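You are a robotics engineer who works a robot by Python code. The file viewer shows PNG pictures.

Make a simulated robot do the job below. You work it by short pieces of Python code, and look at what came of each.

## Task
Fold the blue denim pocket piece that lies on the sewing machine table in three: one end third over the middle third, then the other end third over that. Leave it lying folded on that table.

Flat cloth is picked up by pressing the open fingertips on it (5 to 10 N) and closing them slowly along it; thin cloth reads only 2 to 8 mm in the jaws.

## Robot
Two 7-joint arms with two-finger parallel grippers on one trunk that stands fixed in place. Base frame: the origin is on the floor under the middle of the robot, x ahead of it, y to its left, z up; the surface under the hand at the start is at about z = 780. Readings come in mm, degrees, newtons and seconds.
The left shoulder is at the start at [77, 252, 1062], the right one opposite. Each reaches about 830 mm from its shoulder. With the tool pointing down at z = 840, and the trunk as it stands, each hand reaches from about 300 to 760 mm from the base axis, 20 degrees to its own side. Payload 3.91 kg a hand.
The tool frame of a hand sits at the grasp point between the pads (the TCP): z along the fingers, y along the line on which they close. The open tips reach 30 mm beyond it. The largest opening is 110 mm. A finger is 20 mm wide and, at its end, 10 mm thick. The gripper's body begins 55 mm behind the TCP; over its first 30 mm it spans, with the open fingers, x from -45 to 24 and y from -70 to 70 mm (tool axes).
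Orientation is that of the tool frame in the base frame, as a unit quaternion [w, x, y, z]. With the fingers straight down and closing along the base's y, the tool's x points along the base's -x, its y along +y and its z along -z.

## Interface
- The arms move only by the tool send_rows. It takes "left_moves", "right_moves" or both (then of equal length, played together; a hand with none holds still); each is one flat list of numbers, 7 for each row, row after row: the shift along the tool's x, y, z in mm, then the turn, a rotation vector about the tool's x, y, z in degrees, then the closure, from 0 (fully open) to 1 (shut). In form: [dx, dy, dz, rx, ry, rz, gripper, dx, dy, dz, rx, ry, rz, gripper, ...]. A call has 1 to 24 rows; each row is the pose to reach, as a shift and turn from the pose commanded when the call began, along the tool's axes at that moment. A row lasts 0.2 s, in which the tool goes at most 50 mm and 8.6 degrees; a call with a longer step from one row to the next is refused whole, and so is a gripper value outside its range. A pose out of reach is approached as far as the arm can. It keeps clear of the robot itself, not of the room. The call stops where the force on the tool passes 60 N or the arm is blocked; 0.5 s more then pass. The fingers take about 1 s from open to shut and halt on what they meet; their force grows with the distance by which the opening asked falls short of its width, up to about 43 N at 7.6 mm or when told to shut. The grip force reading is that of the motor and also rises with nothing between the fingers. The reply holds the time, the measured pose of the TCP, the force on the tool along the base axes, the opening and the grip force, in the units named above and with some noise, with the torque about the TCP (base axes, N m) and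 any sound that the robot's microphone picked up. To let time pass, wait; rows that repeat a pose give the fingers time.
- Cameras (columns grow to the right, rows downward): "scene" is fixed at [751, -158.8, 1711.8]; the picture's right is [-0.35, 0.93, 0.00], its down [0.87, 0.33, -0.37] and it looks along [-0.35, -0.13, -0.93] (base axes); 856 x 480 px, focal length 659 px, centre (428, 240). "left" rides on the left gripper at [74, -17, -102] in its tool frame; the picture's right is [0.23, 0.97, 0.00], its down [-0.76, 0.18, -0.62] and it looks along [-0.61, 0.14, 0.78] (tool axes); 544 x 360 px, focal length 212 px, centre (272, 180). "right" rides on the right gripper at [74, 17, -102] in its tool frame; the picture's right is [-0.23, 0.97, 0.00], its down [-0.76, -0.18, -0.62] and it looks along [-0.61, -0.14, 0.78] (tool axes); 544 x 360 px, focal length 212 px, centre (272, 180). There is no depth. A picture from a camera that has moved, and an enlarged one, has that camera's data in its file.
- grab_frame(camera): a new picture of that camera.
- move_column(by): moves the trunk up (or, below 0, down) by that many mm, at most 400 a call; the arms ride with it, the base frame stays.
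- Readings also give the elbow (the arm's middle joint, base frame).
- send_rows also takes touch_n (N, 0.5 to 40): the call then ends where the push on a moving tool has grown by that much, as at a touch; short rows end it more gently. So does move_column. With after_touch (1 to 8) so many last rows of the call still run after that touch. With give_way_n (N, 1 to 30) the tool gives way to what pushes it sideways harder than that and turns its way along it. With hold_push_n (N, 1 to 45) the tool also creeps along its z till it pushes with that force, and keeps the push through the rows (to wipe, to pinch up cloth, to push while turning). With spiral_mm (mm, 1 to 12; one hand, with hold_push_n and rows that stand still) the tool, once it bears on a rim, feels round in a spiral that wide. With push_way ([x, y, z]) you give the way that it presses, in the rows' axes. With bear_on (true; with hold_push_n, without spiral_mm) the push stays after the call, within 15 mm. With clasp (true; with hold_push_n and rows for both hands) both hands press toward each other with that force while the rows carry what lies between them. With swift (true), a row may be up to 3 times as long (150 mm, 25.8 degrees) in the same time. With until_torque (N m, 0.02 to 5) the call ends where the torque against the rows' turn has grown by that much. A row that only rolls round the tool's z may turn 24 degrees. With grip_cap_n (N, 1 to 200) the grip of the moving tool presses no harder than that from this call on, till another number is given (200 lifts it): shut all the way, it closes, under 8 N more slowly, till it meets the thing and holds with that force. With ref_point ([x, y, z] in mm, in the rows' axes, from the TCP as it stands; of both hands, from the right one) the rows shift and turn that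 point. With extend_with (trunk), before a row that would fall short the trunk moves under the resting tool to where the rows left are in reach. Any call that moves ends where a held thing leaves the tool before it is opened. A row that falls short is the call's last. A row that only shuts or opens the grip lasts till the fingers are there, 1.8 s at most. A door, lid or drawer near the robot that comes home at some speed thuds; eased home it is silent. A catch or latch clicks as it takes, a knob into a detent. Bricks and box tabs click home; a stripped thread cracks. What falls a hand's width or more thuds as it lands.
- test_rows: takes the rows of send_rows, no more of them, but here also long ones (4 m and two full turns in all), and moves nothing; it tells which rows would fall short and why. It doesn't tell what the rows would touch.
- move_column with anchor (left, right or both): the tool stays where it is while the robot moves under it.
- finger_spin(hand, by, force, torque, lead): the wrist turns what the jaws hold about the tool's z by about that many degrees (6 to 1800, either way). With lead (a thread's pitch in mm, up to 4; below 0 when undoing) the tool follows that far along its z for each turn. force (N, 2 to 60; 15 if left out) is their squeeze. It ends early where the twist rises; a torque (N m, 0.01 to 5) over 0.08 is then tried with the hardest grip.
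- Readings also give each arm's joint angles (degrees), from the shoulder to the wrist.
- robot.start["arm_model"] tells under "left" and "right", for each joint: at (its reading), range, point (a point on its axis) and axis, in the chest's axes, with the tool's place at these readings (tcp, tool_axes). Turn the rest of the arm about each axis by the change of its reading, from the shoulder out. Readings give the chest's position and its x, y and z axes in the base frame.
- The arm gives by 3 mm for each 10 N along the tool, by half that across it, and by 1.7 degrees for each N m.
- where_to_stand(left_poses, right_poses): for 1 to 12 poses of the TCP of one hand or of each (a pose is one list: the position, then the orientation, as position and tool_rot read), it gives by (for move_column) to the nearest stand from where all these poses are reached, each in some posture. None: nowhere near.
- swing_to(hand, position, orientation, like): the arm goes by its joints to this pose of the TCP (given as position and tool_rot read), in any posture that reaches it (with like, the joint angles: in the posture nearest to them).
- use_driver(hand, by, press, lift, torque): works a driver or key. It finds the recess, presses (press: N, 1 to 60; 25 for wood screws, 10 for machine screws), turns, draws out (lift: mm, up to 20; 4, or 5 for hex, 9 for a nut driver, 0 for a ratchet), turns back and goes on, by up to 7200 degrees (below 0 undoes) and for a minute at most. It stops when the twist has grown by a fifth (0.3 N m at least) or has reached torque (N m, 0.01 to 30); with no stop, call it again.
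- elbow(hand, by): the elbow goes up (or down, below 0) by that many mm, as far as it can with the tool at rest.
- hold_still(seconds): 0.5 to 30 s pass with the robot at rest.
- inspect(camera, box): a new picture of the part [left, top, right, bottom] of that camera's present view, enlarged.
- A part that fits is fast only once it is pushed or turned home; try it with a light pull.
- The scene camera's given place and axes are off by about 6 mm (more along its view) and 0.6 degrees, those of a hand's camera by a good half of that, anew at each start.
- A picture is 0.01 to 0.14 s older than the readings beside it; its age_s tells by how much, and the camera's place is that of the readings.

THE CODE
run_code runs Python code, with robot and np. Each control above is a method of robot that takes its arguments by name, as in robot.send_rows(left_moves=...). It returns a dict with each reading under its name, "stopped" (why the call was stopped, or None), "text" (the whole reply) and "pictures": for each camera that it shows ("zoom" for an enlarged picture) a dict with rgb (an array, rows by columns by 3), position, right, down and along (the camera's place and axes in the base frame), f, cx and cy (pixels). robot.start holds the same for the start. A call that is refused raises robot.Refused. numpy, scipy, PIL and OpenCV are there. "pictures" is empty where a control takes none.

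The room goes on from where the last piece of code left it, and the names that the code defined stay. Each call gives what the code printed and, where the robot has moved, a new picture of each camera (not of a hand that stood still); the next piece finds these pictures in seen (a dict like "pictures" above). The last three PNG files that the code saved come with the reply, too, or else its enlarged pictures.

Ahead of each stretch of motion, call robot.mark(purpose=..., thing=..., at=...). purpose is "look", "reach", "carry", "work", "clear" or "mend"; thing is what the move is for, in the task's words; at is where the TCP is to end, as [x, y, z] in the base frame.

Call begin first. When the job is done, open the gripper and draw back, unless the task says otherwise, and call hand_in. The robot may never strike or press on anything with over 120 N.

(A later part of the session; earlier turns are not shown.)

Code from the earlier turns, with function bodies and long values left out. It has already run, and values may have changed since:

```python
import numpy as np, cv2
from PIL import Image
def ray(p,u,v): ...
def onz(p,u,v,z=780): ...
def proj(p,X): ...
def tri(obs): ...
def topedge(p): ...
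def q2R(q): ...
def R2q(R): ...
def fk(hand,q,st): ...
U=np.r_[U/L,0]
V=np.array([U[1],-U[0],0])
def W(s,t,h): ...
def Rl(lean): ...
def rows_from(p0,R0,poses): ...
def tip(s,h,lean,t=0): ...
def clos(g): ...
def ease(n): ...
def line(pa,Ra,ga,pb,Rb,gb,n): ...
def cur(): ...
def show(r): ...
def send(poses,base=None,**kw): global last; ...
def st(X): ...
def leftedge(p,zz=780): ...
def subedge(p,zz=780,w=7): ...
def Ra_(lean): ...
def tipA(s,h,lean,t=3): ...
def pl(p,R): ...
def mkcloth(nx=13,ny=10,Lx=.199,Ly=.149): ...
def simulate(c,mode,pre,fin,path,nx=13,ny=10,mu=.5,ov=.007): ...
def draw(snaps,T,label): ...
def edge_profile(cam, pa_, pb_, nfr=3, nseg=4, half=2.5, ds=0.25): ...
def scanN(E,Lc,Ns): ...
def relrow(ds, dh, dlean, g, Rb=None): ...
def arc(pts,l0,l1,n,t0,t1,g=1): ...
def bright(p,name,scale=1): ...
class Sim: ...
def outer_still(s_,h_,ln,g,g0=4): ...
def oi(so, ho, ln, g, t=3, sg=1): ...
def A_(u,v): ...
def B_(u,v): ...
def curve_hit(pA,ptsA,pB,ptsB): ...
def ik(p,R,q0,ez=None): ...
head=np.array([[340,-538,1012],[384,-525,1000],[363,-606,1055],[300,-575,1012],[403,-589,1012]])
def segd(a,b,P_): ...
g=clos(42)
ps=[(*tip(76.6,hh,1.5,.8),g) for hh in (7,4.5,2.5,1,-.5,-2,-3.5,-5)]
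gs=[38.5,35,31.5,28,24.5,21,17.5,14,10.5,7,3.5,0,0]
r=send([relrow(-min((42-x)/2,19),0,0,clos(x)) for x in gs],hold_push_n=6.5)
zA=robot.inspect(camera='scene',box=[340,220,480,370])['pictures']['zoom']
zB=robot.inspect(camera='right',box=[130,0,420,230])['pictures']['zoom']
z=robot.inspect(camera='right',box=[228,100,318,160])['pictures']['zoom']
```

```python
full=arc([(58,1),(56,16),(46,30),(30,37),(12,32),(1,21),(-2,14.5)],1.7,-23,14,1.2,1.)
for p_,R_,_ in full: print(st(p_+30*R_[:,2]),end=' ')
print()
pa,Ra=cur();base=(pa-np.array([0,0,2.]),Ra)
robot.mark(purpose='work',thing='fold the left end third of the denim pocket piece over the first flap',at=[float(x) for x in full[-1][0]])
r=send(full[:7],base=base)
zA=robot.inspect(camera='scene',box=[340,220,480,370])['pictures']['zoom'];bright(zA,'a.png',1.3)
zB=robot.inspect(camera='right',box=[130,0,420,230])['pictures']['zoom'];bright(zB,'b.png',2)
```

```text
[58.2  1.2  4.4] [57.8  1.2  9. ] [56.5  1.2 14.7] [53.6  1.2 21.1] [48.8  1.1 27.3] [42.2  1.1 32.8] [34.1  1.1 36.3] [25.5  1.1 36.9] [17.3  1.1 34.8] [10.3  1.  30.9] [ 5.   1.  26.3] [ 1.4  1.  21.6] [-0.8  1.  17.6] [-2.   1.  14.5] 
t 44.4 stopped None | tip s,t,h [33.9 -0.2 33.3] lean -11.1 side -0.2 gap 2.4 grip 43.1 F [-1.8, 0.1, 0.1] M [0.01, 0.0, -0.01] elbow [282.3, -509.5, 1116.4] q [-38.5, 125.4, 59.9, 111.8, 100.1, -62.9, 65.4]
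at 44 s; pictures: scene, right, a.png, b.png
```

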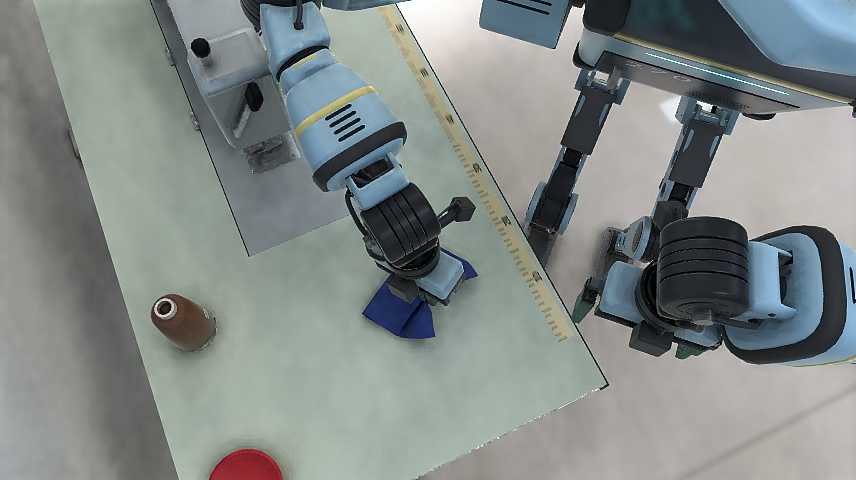

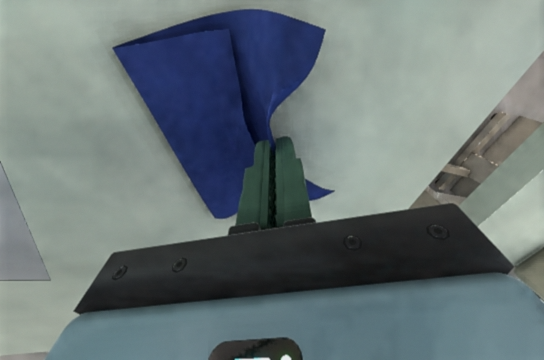

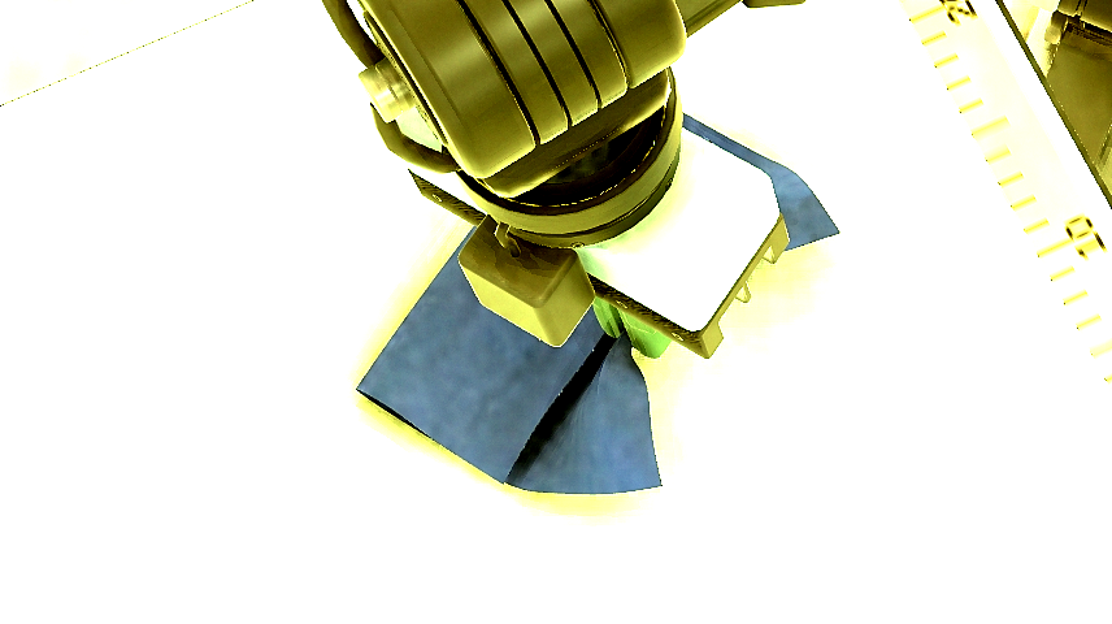

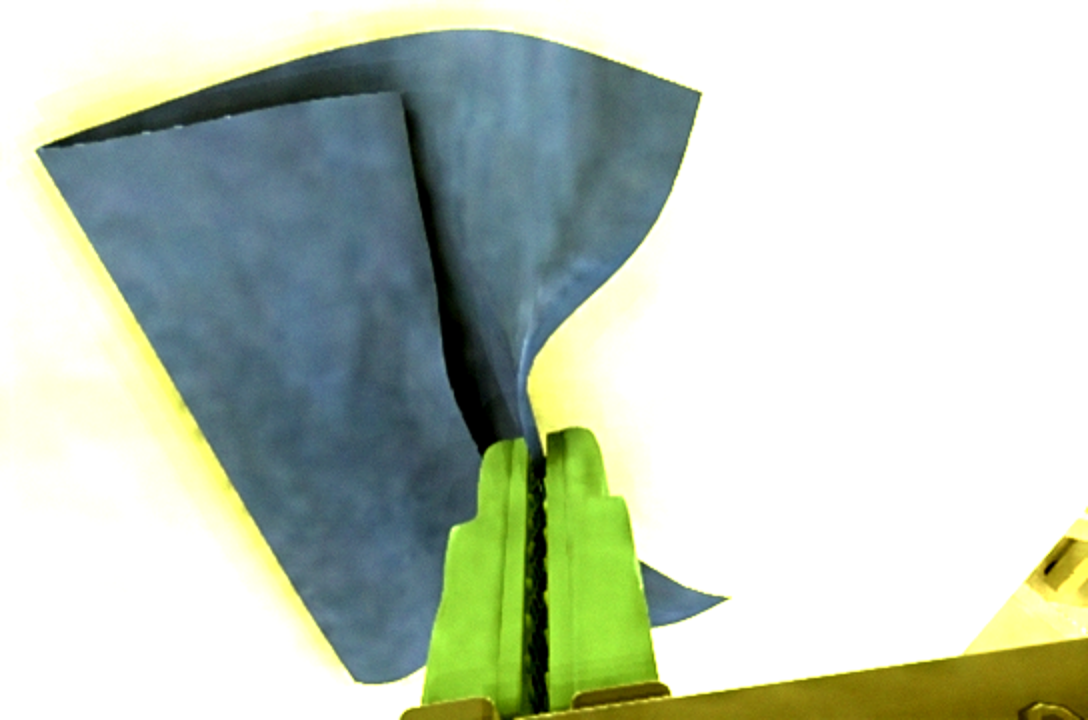

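```python
f1=st(onz(zA,356/1.3,388/1.3,784));print('first fold far',f1,'near',st(onz(zB,37/2,151/2,784)),'flap near corner',st(onz(zB,401/2,93/2,787)),'flap far',st(onz(zA,503/1.3,483/1.3,787)))
last=robot.elbow(hand='right',by=55);show(last)
ps=arc([(34,34),(20,36.5),(6,31),(-3,23),(-6,18)],-11,-25,7,0.3,0.8)
r=send(ps)
pts,_=fk('right',last['right_joint angles'],last);print('axis to head',round(min(segd(pts[3],pts[5],head),segd(pts[1],pts[3],head))))
zA=robot.inspect(camera='scene',box=[340,220,480,370])['pictures']['zoom'];bright(zA,'a.png',1.3)
zB=robot.inspect(camera='right',box=[130,0,420,230])['pictures']['zoom'];bright(zB,'b.png',2)
zl=robot.inspect(camera='left',box=[0,0,150,100])['pictures']['zoom']
Image.fromarray(np.clip(zl['rgb'].astype(float)*3,0,255).astype(np.uint8)).resize((1088,720),Image.BICUBIC).save('c.png')
```

```text
first fold far [-41.1  75.6   4. ] near [-41.  -77.1   4. ] flap near corner [ 28.8 -69.7   7. ] flap far [21.2 74.6  7. ]
t 45.4 stopped None | tip s,t,h [33.3  1.4 34.3] lean -10.6 side -0.2 gap 2.4 grip 42.9 F [-0.5, 0.2, 0.3] M [-0.04, 0.01, -0.03] elbow [292.5, -483.2, 1177.7] q [-24.4, 133.3, 40.0, 111.7, 109.9, -50.9, 61.7]
t 47.0 stopped None | tip s,t,h [-5.8  1.1 19.1] lean -25.1 side -0.2 gap 2.3 grip 43.2 F [0.1, -0.1, 0.6] M [-0.04, 0.01, 0.02] elbow [233.3, -540.3, 1128.4] q [-28.0, 116.8, 40.8, 111.6, 114.5, -45.7, 43.7]
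axis to head 89
at 47 s; pictures: scene, right, a.png, b.png, c.png
```

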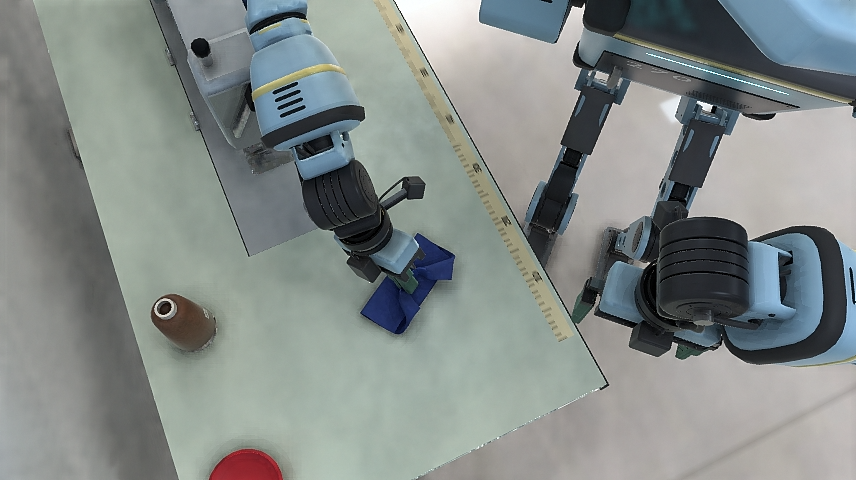

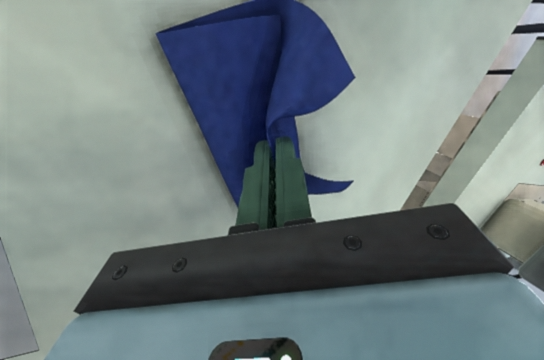

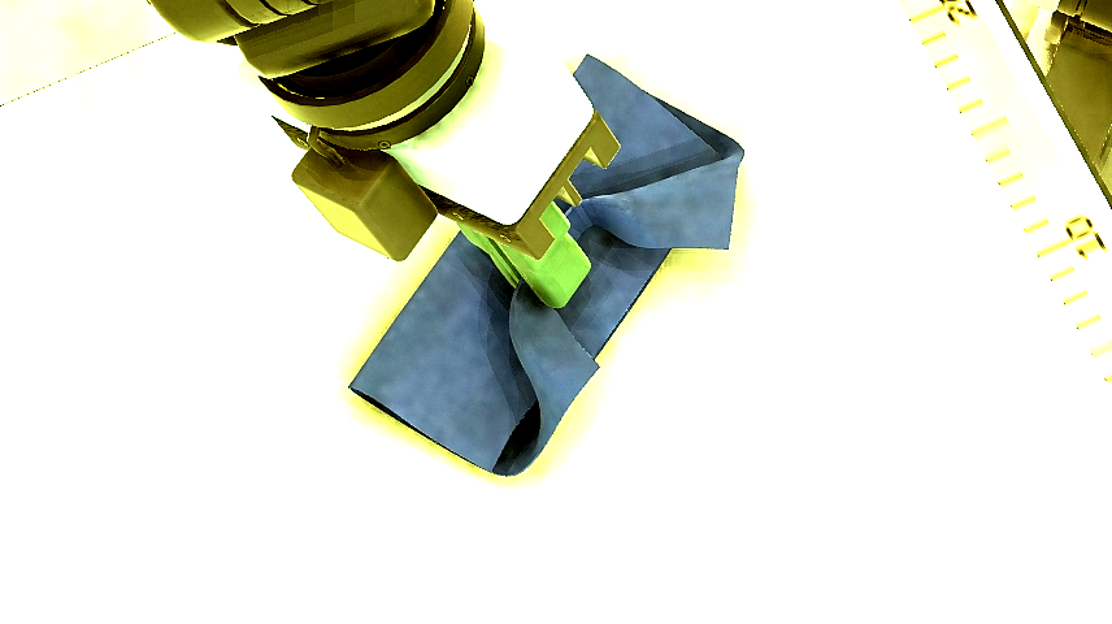

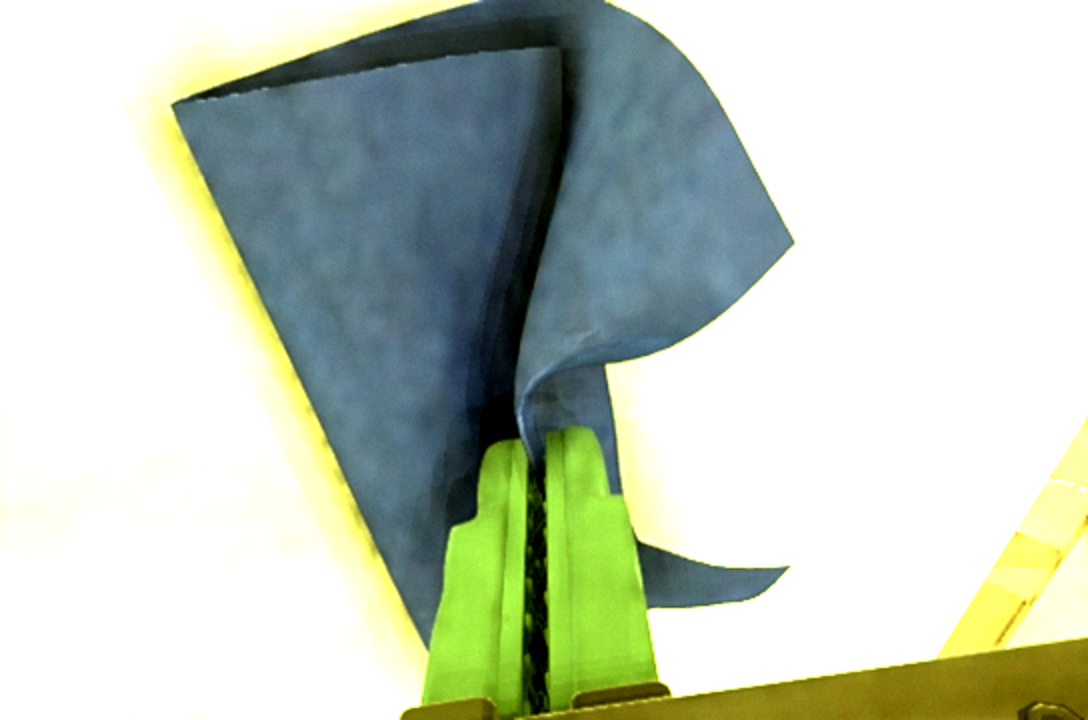

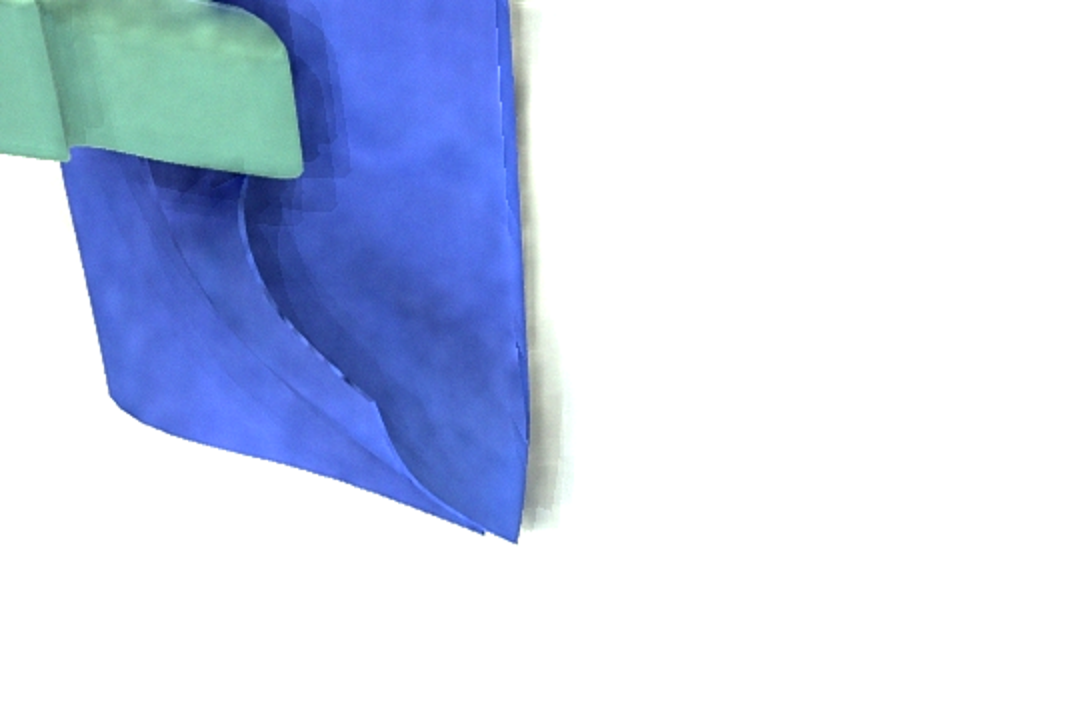

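```python
def A_(u,v): return (zA,u/1.3,v/1.3)
def B_(u,v): return (zB,u/2,v/2)
def L_(u,v): return (zl,u/2,v/2)
print('first fold far',st(onz(*A_(349,387),784)),'mid',st(onz(*A_(459,234),784)),'near',st(onz(*A_(586,54),784)),st(onz(*B_(172,103),784)))
for hh in (3,8,13): print(hh,'second fold',st(onz(*A_(670,251),780+hh)),st(onz(*A_(597,358),780+hh)),'| hand',st(onz(*B_(606,365),780+hh)),st(onz(*B_(622,490),780+hh)),'| left',st(onz(*L_(512,20),780+hh)),st(onz(*L_(527,350),780+hh)))
print('wing near',st(tri([A_(729,249),B_(795,242)])[0]),'wing far',st(tri([A_(599,367),B_(789,567)])[0]),st(tri([A_(599,367),L_(376,402)])[0]))
print('flap1 near corner',st(tri([A_(728,156),B_(560,47)])[0]))
```

```text
first fold far [-43.4  76.7   4. ] mid [-44.6   9.4   4. ] near [-46.8 -73.1   4. ] [-43.3 -76.2   4. ]
3 second fold [ 20.8 -28.1   3. ] [21.8 18.9  3. ] | hand [23.8 -6.3  3. ] [22.2 29.6  3. ] | left [ 22.3 -17.3   3. ] [21.4 34.2  3. ]
8 second fold [ 21.7 -26.7   8. ] [22.7 20.1  8. ] | hand [21.4 -8.6  8. ] [19.8 26.   8. ] | left [ 25.6 -18.8   8. ] [24.7 31.8  8. ]
13 second fold [ 22.5 -25.3  13. ] [23.5 21.2 13. ] | hand [ 18.9 -10.9  13. ] [17.4 22.4 13. ] | left [ 28.9 -20.4  13. ] [28.  29.5 13. ]
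wing near [ 44.7 -30.8  42.1] wing far [33.8 32.1 54. ] [31.6 31.3 49.8]
flap1 near corner [ 20.  -67.8  12.5]
at 47 s; pictures: none, as the robot has not moved
```

```python
def o2(so,ho,ln,g): return oi(so,ho,ln,g,t=1,sg=-1)
ps=[(*tip(-7.5,17,-24,1),1),(*tip(-9,15.3,-22,1),1),(*tip(-9.5,14.8,-20.5,1),1),
    o2(-8.2,16,-18,6),o2(-8.3,16.2,-15,11),o2(-8.5,16,-12,17),o2(-8.5,15.7,-8,26),o2(-8.5,14.5,-4.5,37),o2(-8.5,12.5,-1.5,49),o2(-8.5,11,0,58),o2(-8.5,10.3,0,62)]
robot.mark(purpose='work',thing='lay the left end third down on the first flap and let its edge unroll',at=[float(x) for x in ps[-1][0]])
r=send(ps)
pts,_=fk('right',last['right_joint angles'],last);print('axis to head',round(min(segd(pts[3],pts[5],head),segd(pts[1],pts[3],head))))
zA=robot.inspect(camera='scene',box=[340,220,480,370])['pictures']['zoom'];bright(zA,'a.png',1.3)
zB=robot.inspect(camera='right',box=[160,0,450,230])['pictures']['zoom'];bright(zB,'b.png',2)
zl=robot.inspect(camera='left',box=[0,0,150,100])['pictures']['zoom']
Image.fromarray(np.clip(zl['rgb'].astype(float)*3,0,255).astype(np.uint8)).resize((1088,720),Image.BICUBIC).save('c.png')
```

```text
t 49.5 stopped None | tip s,t,h [-39.5   0.4   7.7] lean -0.1 side 0.2 gap 61.3 grip 0.1 F [0.6, -0.5, 0.5] M [-0.01, -0.03, 0.0] elbow [280.8, -494.0, 1174.6] q [-22.3, 130.9, 32.8, 112.6, 102.2, -55.8, 61.8]
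axis to head 148
at 50 s; pictures: scene, right, a.png, b.png, c.png
```

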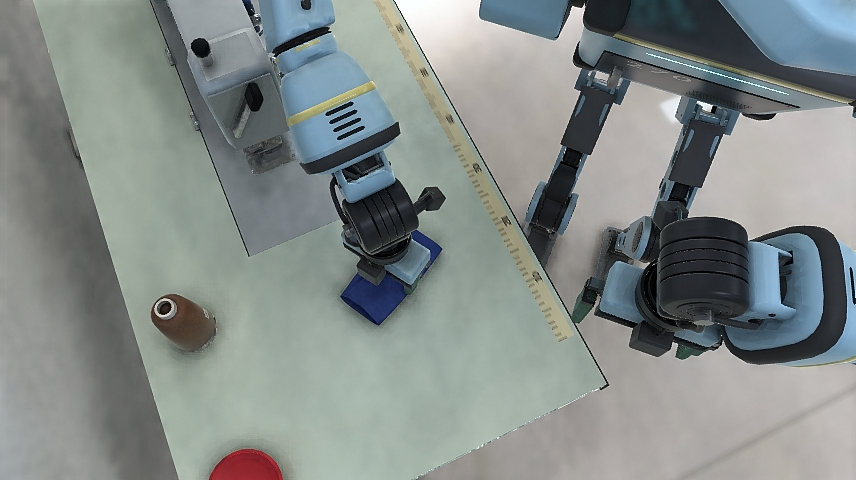

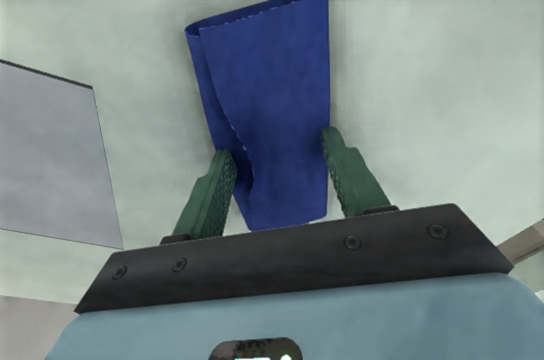

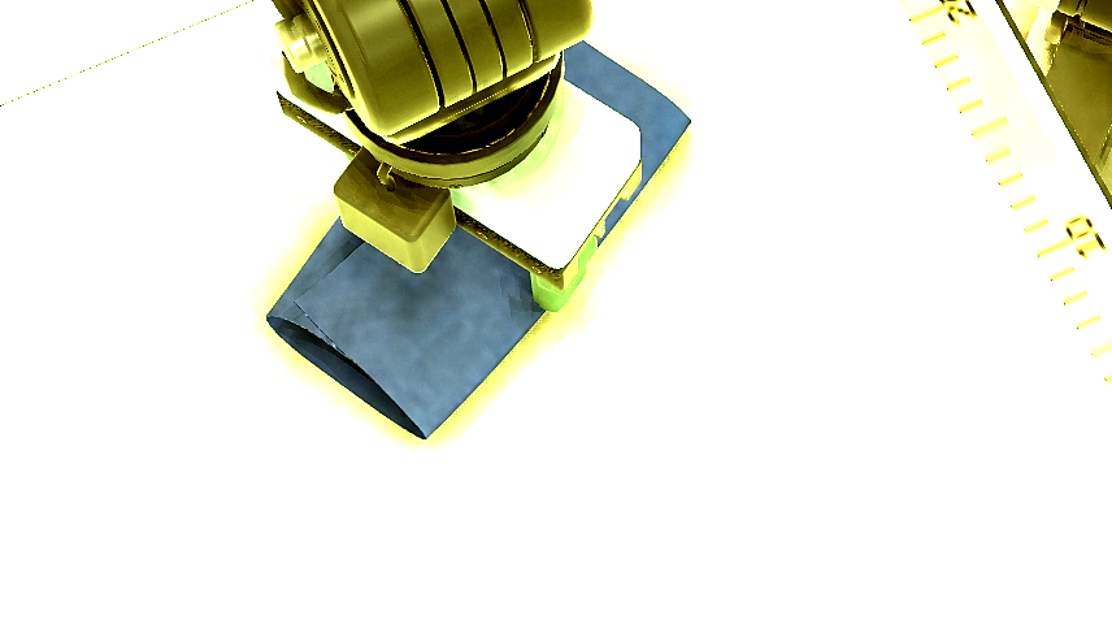

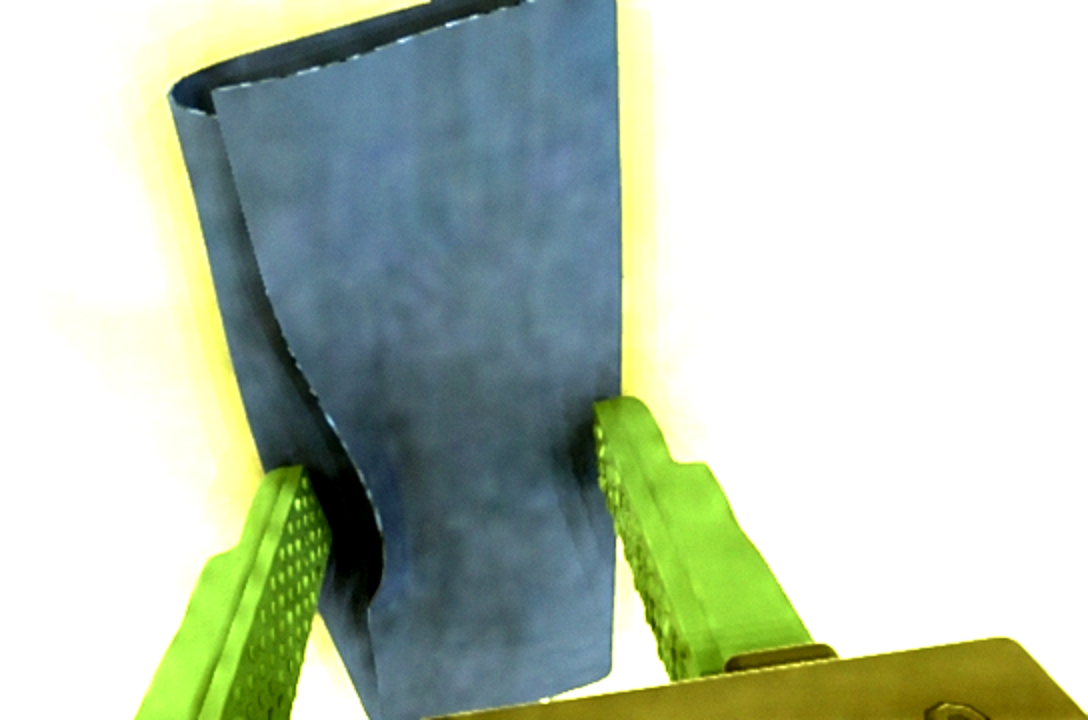

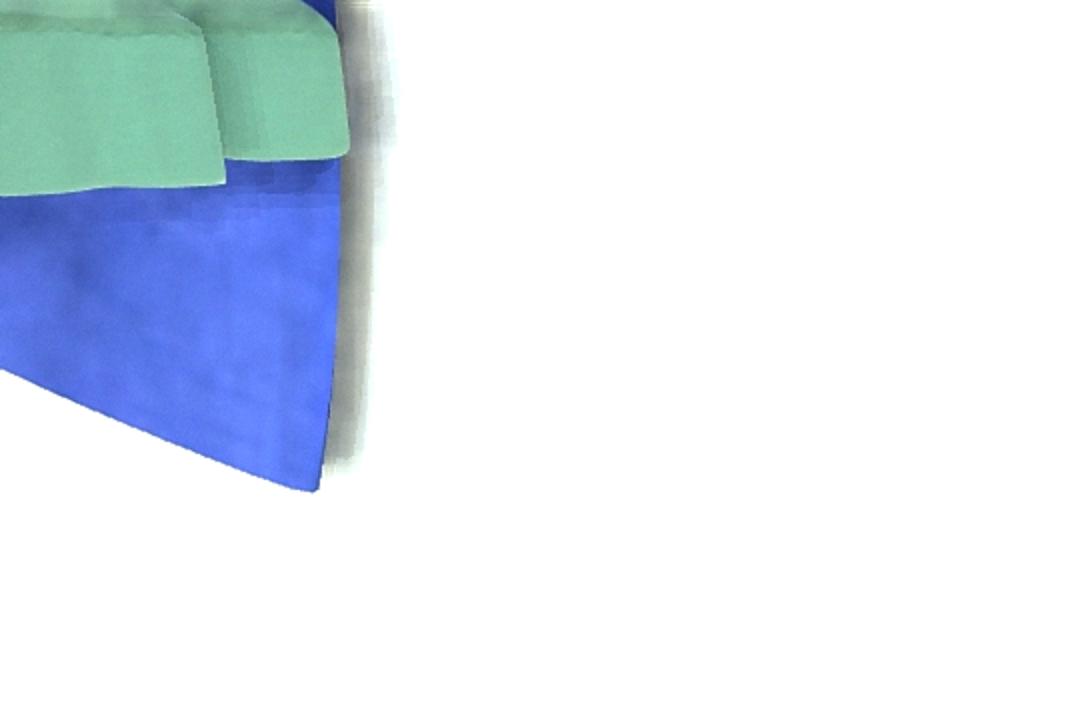

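```python
print('first fold far',st(onz(*A_(267,319),786)),'mid',st(onz(*A_(340,217),786)),'near',st(onz(*B_(168,95),786)),st(onz(*B_(232,350),786)),st(onz(*B_(262,468),786)))
print('second fold far',st(onz(*A_(426,438),786)),st(onz(*B_(611,676),786)),'near',st(onz(*A_(691,121),786)),'mid',st(onz(*A_(543,314),786)),st(onz(*B_(621,300),786)))
print('flap2 far corner',[st(onz(*A_(295,301),780+h_)) for h_ in (10,15,20)],'near corner',[st(onz(*B_(212,90),780+h_)) for h_ in (10,15,20)])
Ap=[(x/1.3,y/1.3) for x,y in [(296,300),(330,272),(366,241)]]
Rp=[(x/2,y/2) for x,y in [(212,90),(262,280),(300,370),(345,450),(378,510),(383,560),(372,610),(378,715)]]
for o in curve_hit(zA,Ap,zB,Rp): print(o)
for uv in [(262,280),(300,370),(345,450),(378,510),(383,560),(372,610)]: print(uv,[st(onz(*B_(*uv),780+h_)).tolist() for h_ in (15,22,30)])
z=robot.inspect(camera='right',box=[200,100,340,235])['pictures']['zoom'];bright(z,'b.png',2)
z=robot.inspect(camera='scene',box=[330,265,410,330])['pictures']['zoom'];bright(z,'a.png',1.3)
```

```text
first fold far [-81.3  73.5   6. ] mid [-82.8  28.7   6. ] near [-67.8 -75.3   6. ] [-75.4 -33.    6. ] [-80.3  -5.4   6. ]
second fold far [-10.1  76.6   6. ] [-6.3 85.6  6. ] near [ -0.1 -72.4   6. ] mid [-2.4 17.2  6. ] [  3.1 -25.    6. ]
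flap2 far corner [array([-76.1,  63.4,  10. ]), array([-74.7,  64.3,  15. ]), array([-73.3,  65.2,  20. ])] near corner [array([-59.3, -74.2,  10. ]), array([-57.9, -74.2,  15. ]), array([-56.5, -74.2,  20. ])]
([-72.0, 65.5, 24.1], 0.1)
([-68.1, 51.0, 25.4], 0.0)
([-131.8, -18.8, -222.1], 0.0)
(262, 280) [[-61.3, -46.4, 15.0], [-59.1, -47.9, 22.0], [-56.7, -49.6, 30.0]]
(300, 370) [[-60.6, -28.9, 15.0], [-58.5, -31.4, 22.0], [-56.0, -34.3, 30.0]]
(345, 450) [[-57.6, -10.1, 15.0], [-55.6, -13.6, 22.0], [-53.4, -17.7, 30.0]]
(378, 510) [[-55.1, 6.2, 15.0], [-53.3, 1.8, 22.0], [-51.2, -3.3, 30.0]]
(383, 560) [[-58.0, 20.4, 15.0], [-56.0, 15.2, 22.0], [-53.8, 9.2, 30.0]]
(372, 610) [[-65.3, 35.5, 15.0], [-62.9, 29.4, 22.0], [-60.2, 22.5, 30.0]]
at 50 s; pictures: b.png, a.png
```

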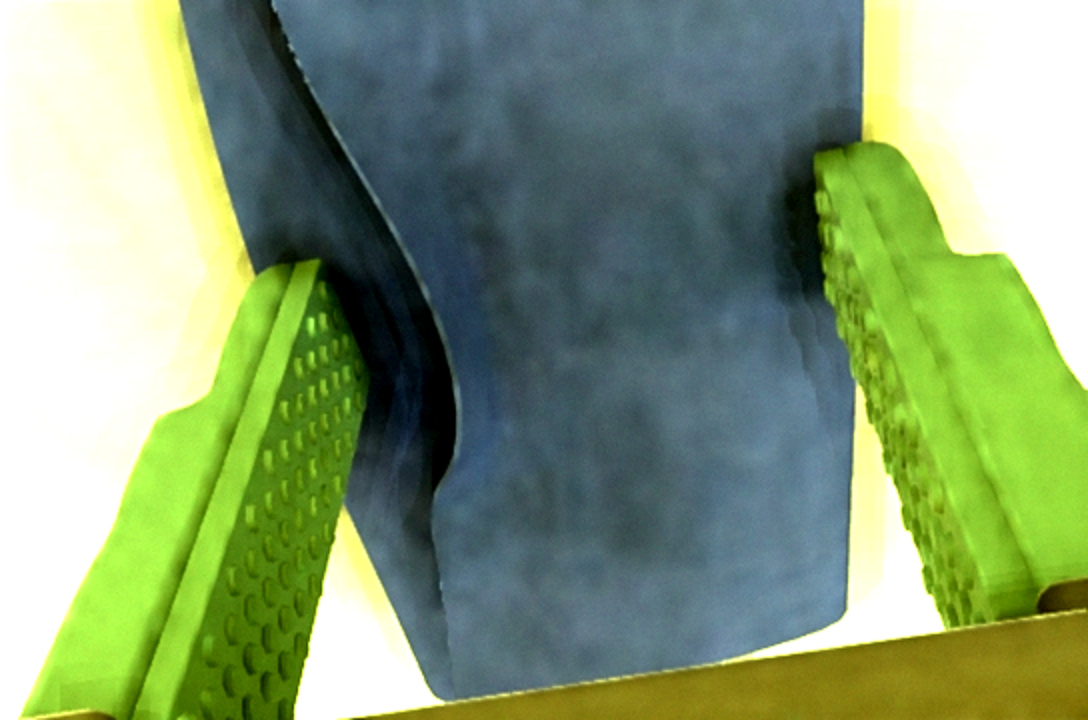

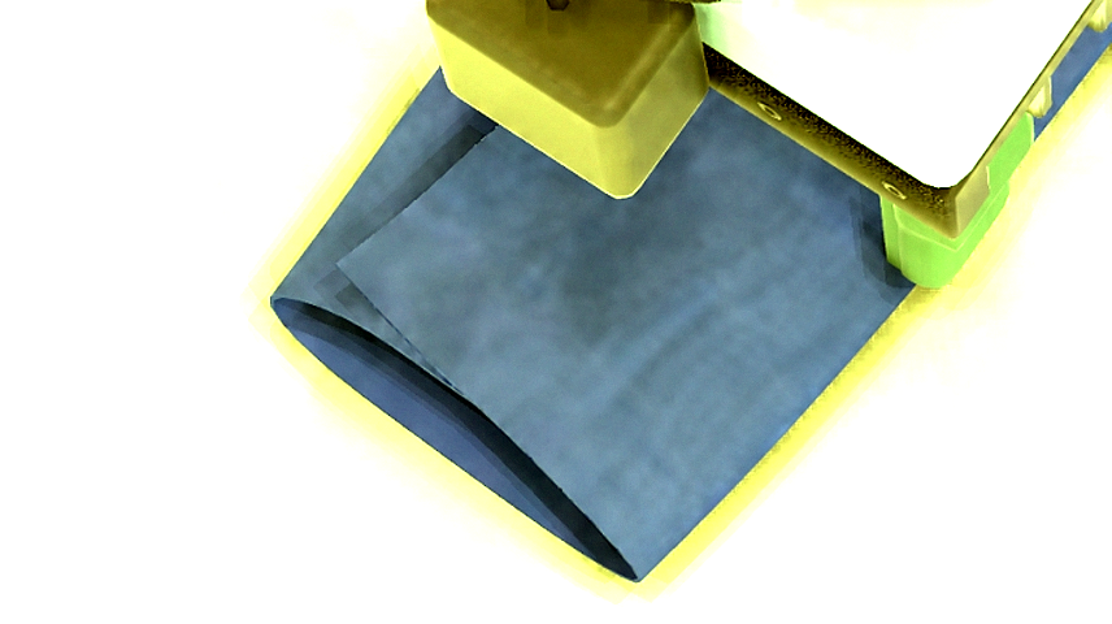

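```python
ps=[o2(-8.8,7.7,0,57.5),o2(-8.8,7.7,0,53.5),o2(-8.8,8.5,0,53.5),o2(-9,15,0,53.5),o2(-13,25,0,53.5),o2(-23,32,0,53.5),o2(-33,34,0,53.5),o2(-38,33,0,53.5)]
robot.mark(purpose='clear',thing='folded denim pocket piece',at=[float(x) for x in ps[-1][0]])
r=send(ps)
zA=robot.inspect(camera='scene',box=[320,215,460,345])['pictures']['zoom'];bright(zA,'a.png',1.3)
zB=robot.inspect(camera='right',box=[160,0,450,230])['pictures']['zoom'];bright(zB,'b.png',2)
zl=robot.inspect(camera='left',box=[0,0,120,80])['pictures']['zoom']
Image.fromarray(np.clip(zl['rgb'].astype(float)*3,0,255).astype(np.uint8)).resize((1088,720),Image.BICUBIC).save('c.png')
```

```text
t 51.6 stopped None | tip s,t,h [-63.5   1.7  35.4] lean 0.1 side -0.1 gap 53.7 grip 0.2 F [-0.2, -0.1, 0.2] M [0.0, -0.01, -0.02] elbow [254.3, -508.8, 1178.0] q [-17.3, 126.7, 31.8, 112.8, 104.3, -60.5, 57.2]
at 52 s; pictures: scene, right, a.png, b.png, c.png
```

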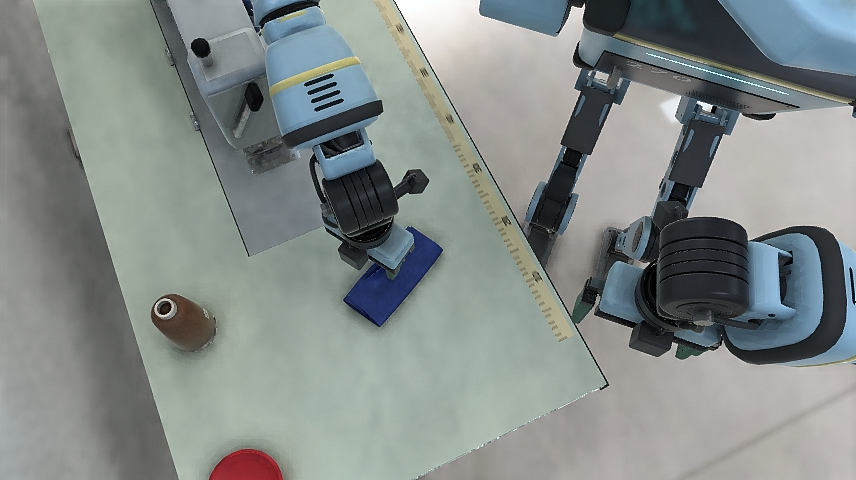

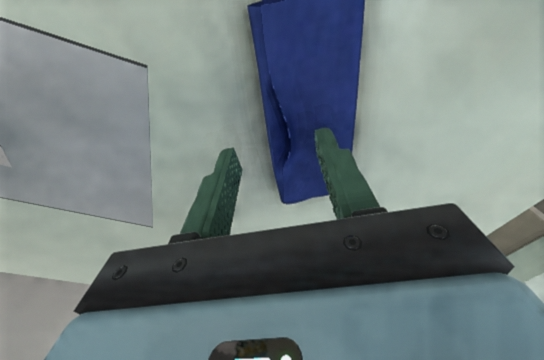

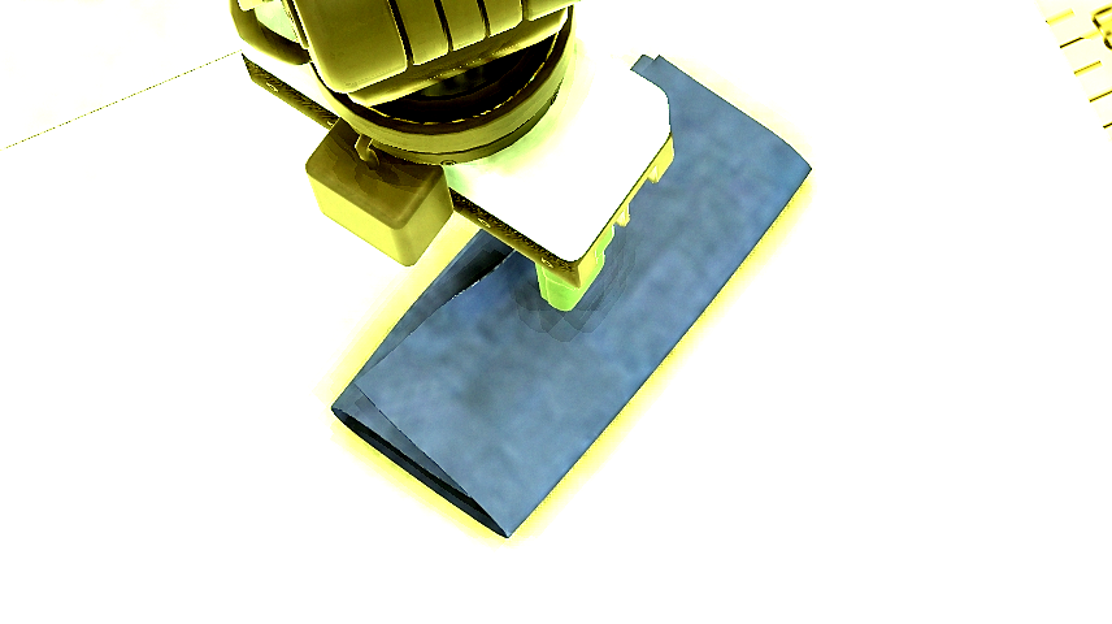

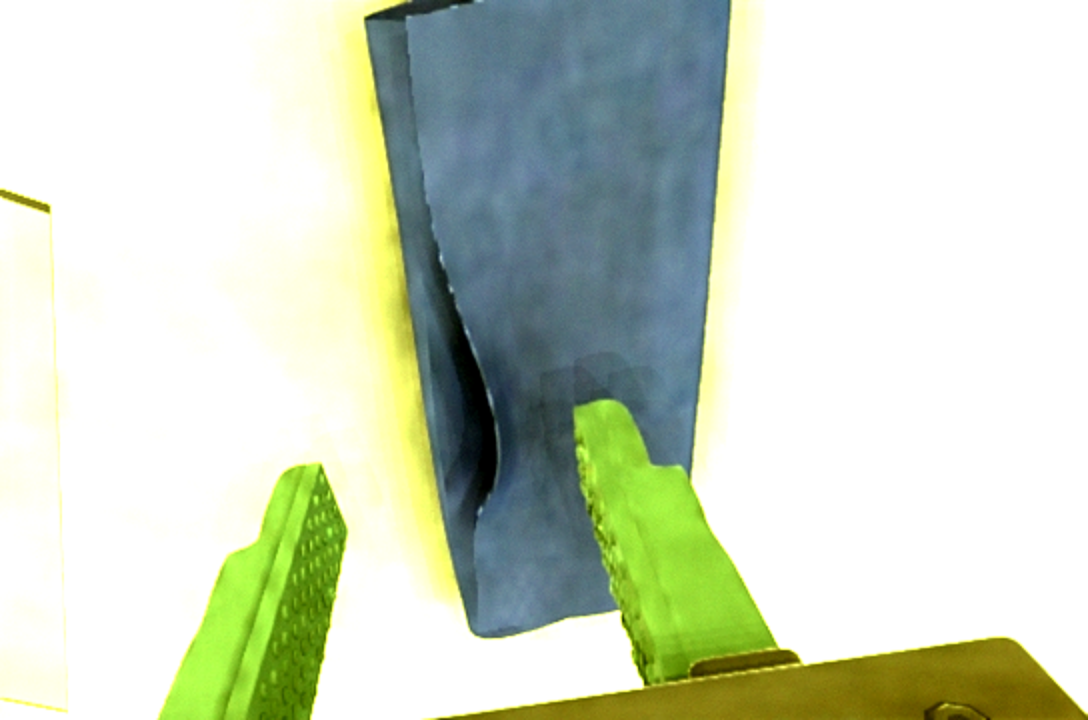

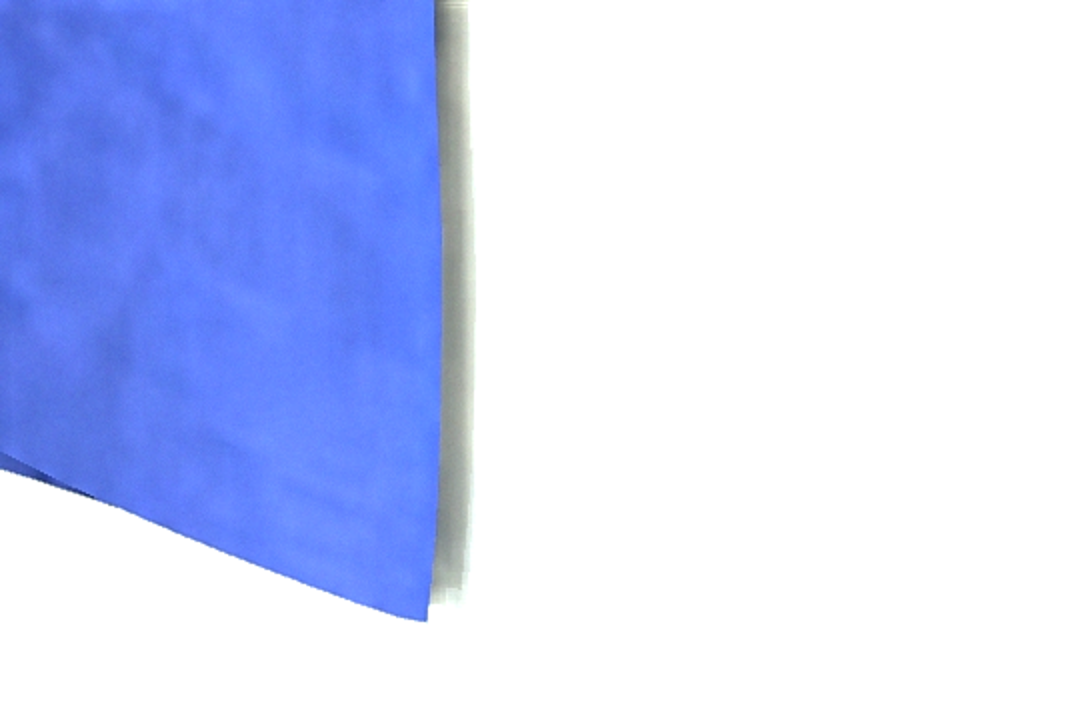

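```python
print('first fold: scene',st(onz(*A_(331,408),786)),st(onz(*A_(410,308),786)),st(onz(*A_(481,229),786)),st(onz(*A_(643,55),786)),'hand',st(onz(*B_(364,18),786)),st(onz(*B_(410,300),786)),st(onz(*B_(440,500),786)),st(onz(*B_(470,625),786)))
print('second fold',st(onz(*A_(508,538),786)),st(onz(*A_(660,365),786)),st(onz(*A_(812,169),786)))
print('flap2 near corner',st(tri([A_(659,55),B_(406,16)])[0]),st(onz(*A_(659,55),795)),'far corner',st(onz(*A_(352,382),798)))
Ap=[(x/1.3,y/1.3) for x,y in [(352,382),(390,350),(430,315),(455,295),(490,272),(514,250)]]
Rp=[(x/2,y/2) for x,y in [(406,16),(425,170),(445,270),(475,350),(493,410),(498,460),(490,495),(477,520),(475,580),(478,632)]]
for o in curve_hit(zA,Ap,zB,Rp): print(o)
for uv in [(425,170),(445,270),(475,350),(493,410),(498,460),(490,495),(477,520),(475,580)]: print(uv,[st(onz(*B_(*uv),780+h_)).tolist() for h_ in (20,30)])
```

```text
first fold: scene [-75.1  75.4   6. ] [-74.4  36.2   6. ] [-71.6   3.    6. ] [-63.8 -73.5   6. ] hand [-61.2 -78.6   6. ] [-65.8 -27.1   6. ] [-71.4  28.8   6. ] [-72.8  79.3   6. ]
second fold [-7.1 77.7  6. ] [-0.5  7.7  6. ] [  2.  -71.7   6. ]
flap2 near corner [-55.4 -75.3  13.9] [-57.3 -73.3  15. ] far corner [-71.5  67.3  18. ]
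([-69.4, 67.9, 21.9], 1.0)
([-66.5, 54.0, 23.7], 0.1)
([-63.5, 38.0, 22.5], 0.1)
([-61.3, 28.4, 21.5], 0.1)
([-55.8, 17.4, 25.5], 0.1)
([-53.1, 8.5, 29.4], 0.0)
(425, 170) [[-55.2, -53.9, 20.0], [-54.7, -55.2, 30.0]]
(445, 270) [[-55.5, -35.3, 20.0], [-54.9, -37.9, 30.0]]
(475, 350) [[-52.7, -17.2, 20.0], [-52.3, -21.0, 30.0]]
(493, 410) [[-51.3, -2.0, 20.0], [-51.0, -6.8, 30.0]]
(498, 460) [[-52.5, 11.6, 20.0], [-52.1, 5.9, 30.0]]
(490, 495) [[-56.3, 21.4, 20.0], [-55.7, 15.0, 30.0]]
(477, 520) [[-61.1, 28.4, 20.0], [-60.2, 21.5, 30.0]]
(475, 580) [[-65.6, 48.8, 20.0], [-64.4, 40.5, 30.0]]
at 52 s; pictures: none, as the robot has not moved
```

```python
def o3(so,ho,t=4): return oi(so,ho,0,53.5,t=t,sg=-1)
ps=[o3(-43,30,3),o3(-50,26.5),o3(-56,23.5),o3(-60,19.5),o3(-62.5,14.5),o3(-63.5,10),o3(-64,7),o3(-64,4.5),o3(-64,2),o3(-64,0),o3(-64,-2),o3(-64,-4)]
robot.mark(purpose='work',thing='smooth the top edge of the folded denim pocket piece flat',at=[float(x) for x in ps[8][0]])
r=send(ps,touch_n=5)
zA=robot.inspect(camera='scene',box=[320,215,460,345])['pictures']['zoom'];bright(zA,'a.png',1.3)
zB=robot.inspect(camera='right',box=[200,0,490,230])['pictures']['zoom'];bright(zB,'b.png',2)
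```

```text
t 54.6 stopped stopped in row 11 (right hand): the force on the tool changed by as much as was asked; the commanded pose now lies on the row's line, as far along as the tool got | tip s,t,h [-90.7   3.9   4.3] lean 0.0 side -0.1 gap 53.7 grip 0.0 F [-0.1, -0.2, 1.2] M [0.0, 0.01, -0.01] elbow [247.9, -520.3, 1161.8] q [-19.8, 123.8, 29.0, 111.3, 101.0, -57.7, 54.4]
at 55 s; pictures: scene, right, a.png, b.png
```

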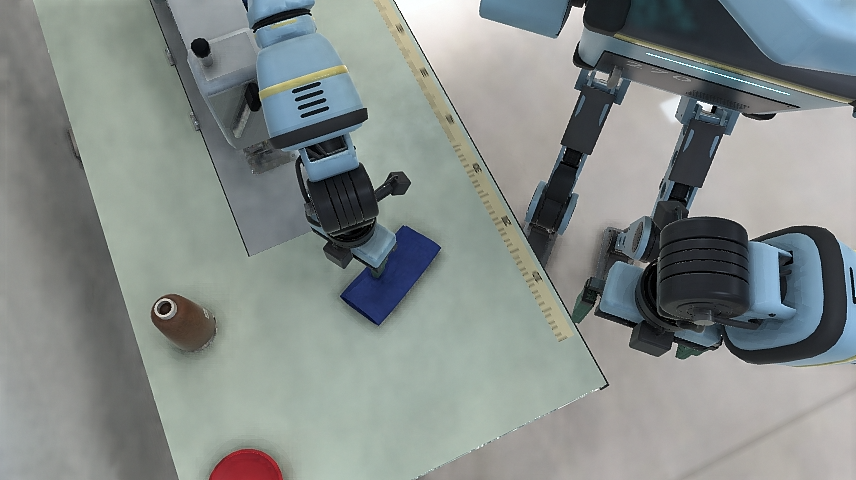

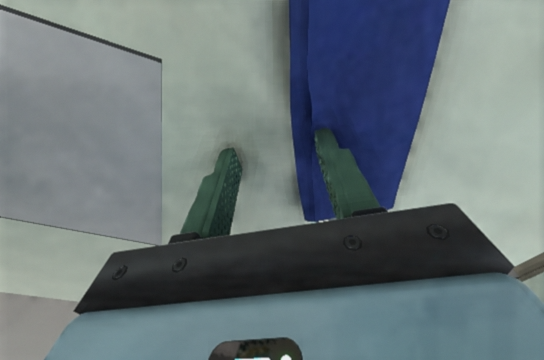

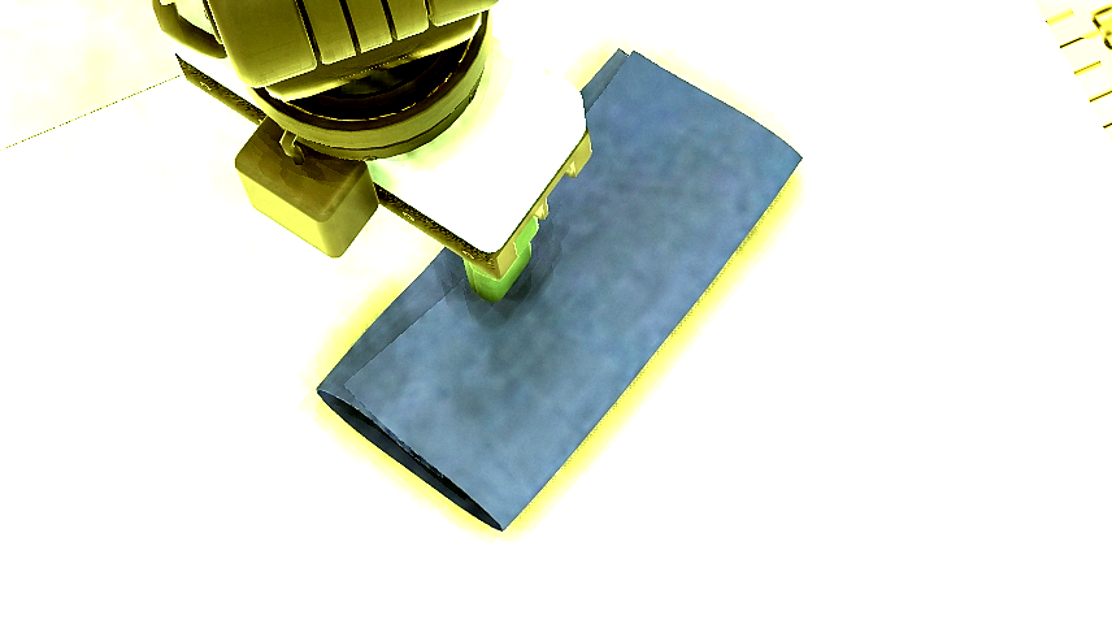

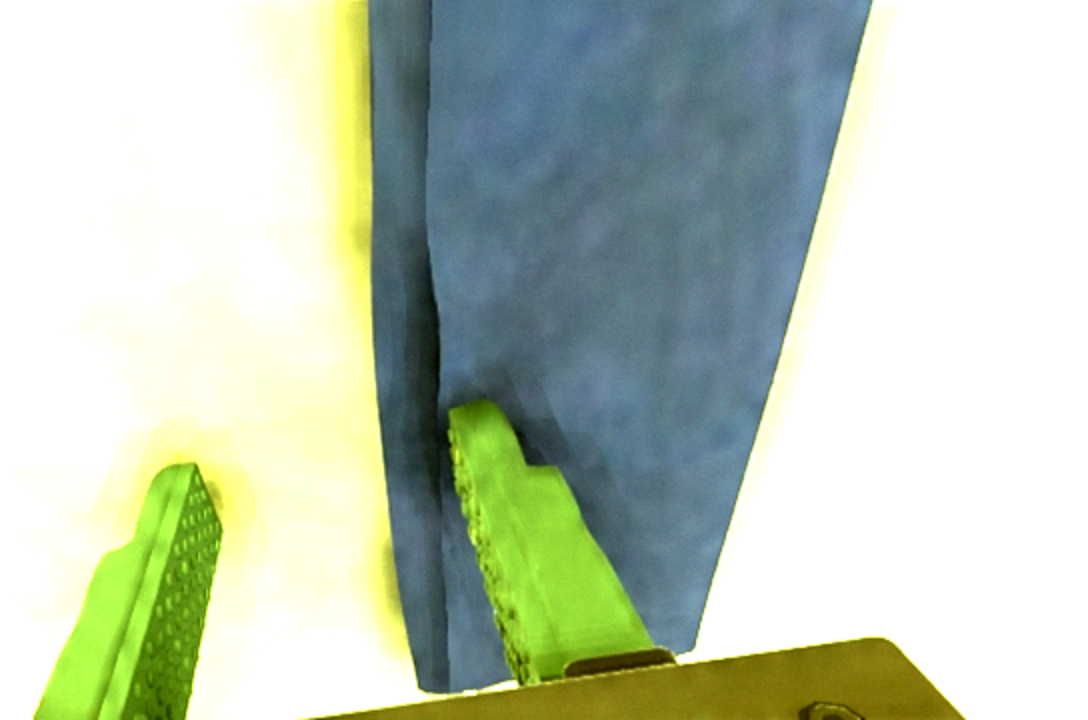

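```python
r=send([relrow(0,0,0,clos(53.5))]*7,hold_push_n=5)
pa,Ra=cur();base=(pa-np.array([0,0,1.5]),Ra)
ps=[(*tip(-90.7,9,0,4),clos(53.5)),(*tip(-90.7,20,0,4),clos(53.5)),(*tip(-91,36,0,3),clos(62)),(*tip(-92,50,0,2),clos(80)),(*tip(-93,58,0,0),clos(95))]
robot.mark(purpose='clear',thing='folded denim pocket piece',at=[float(x) for x in ps[-1][0]])
r=send(ps,base=base)
zA=robot.inspect(camera='scene',box=[320,215,460,345])['pictures']['zoom'];bright(zA,'a.png',1.3)
zB=robot.inspect(camera='right',box=[200,0,490,230])['pictures']['zoom'];bright(zB,'b.png',2)
```

```text
t 56.3 stopped None | tip s,t,h [-90.9   5.1   3.7] lean -0.1 side 0.1 gap 53.3 grip 0.1 F [-0.3, -0.8, 4.5] M [0.07, -0.02, 0.0] elbow [247.0, -520.0, 1164.0] q [-19.8, 123.7, 29.0, 111.4, 100.9, -57.5, 54.4]
t 57.7 stopped None | tip s,t,h [-93.5  -0.8  56.8] lean -0.1 side -0.0 gap 94.9 grip 0.0 F [-0.6, 0.4, 0.1] M [0.0, -0.01, -0.01] elbow [221.2, -528.7, 1177.7] q [-11.1, 121.4, 29.3, 113.7, 104.6, -65.0, 53.4]
at 58 s; pictures: scene, right, a.png, b.png
```

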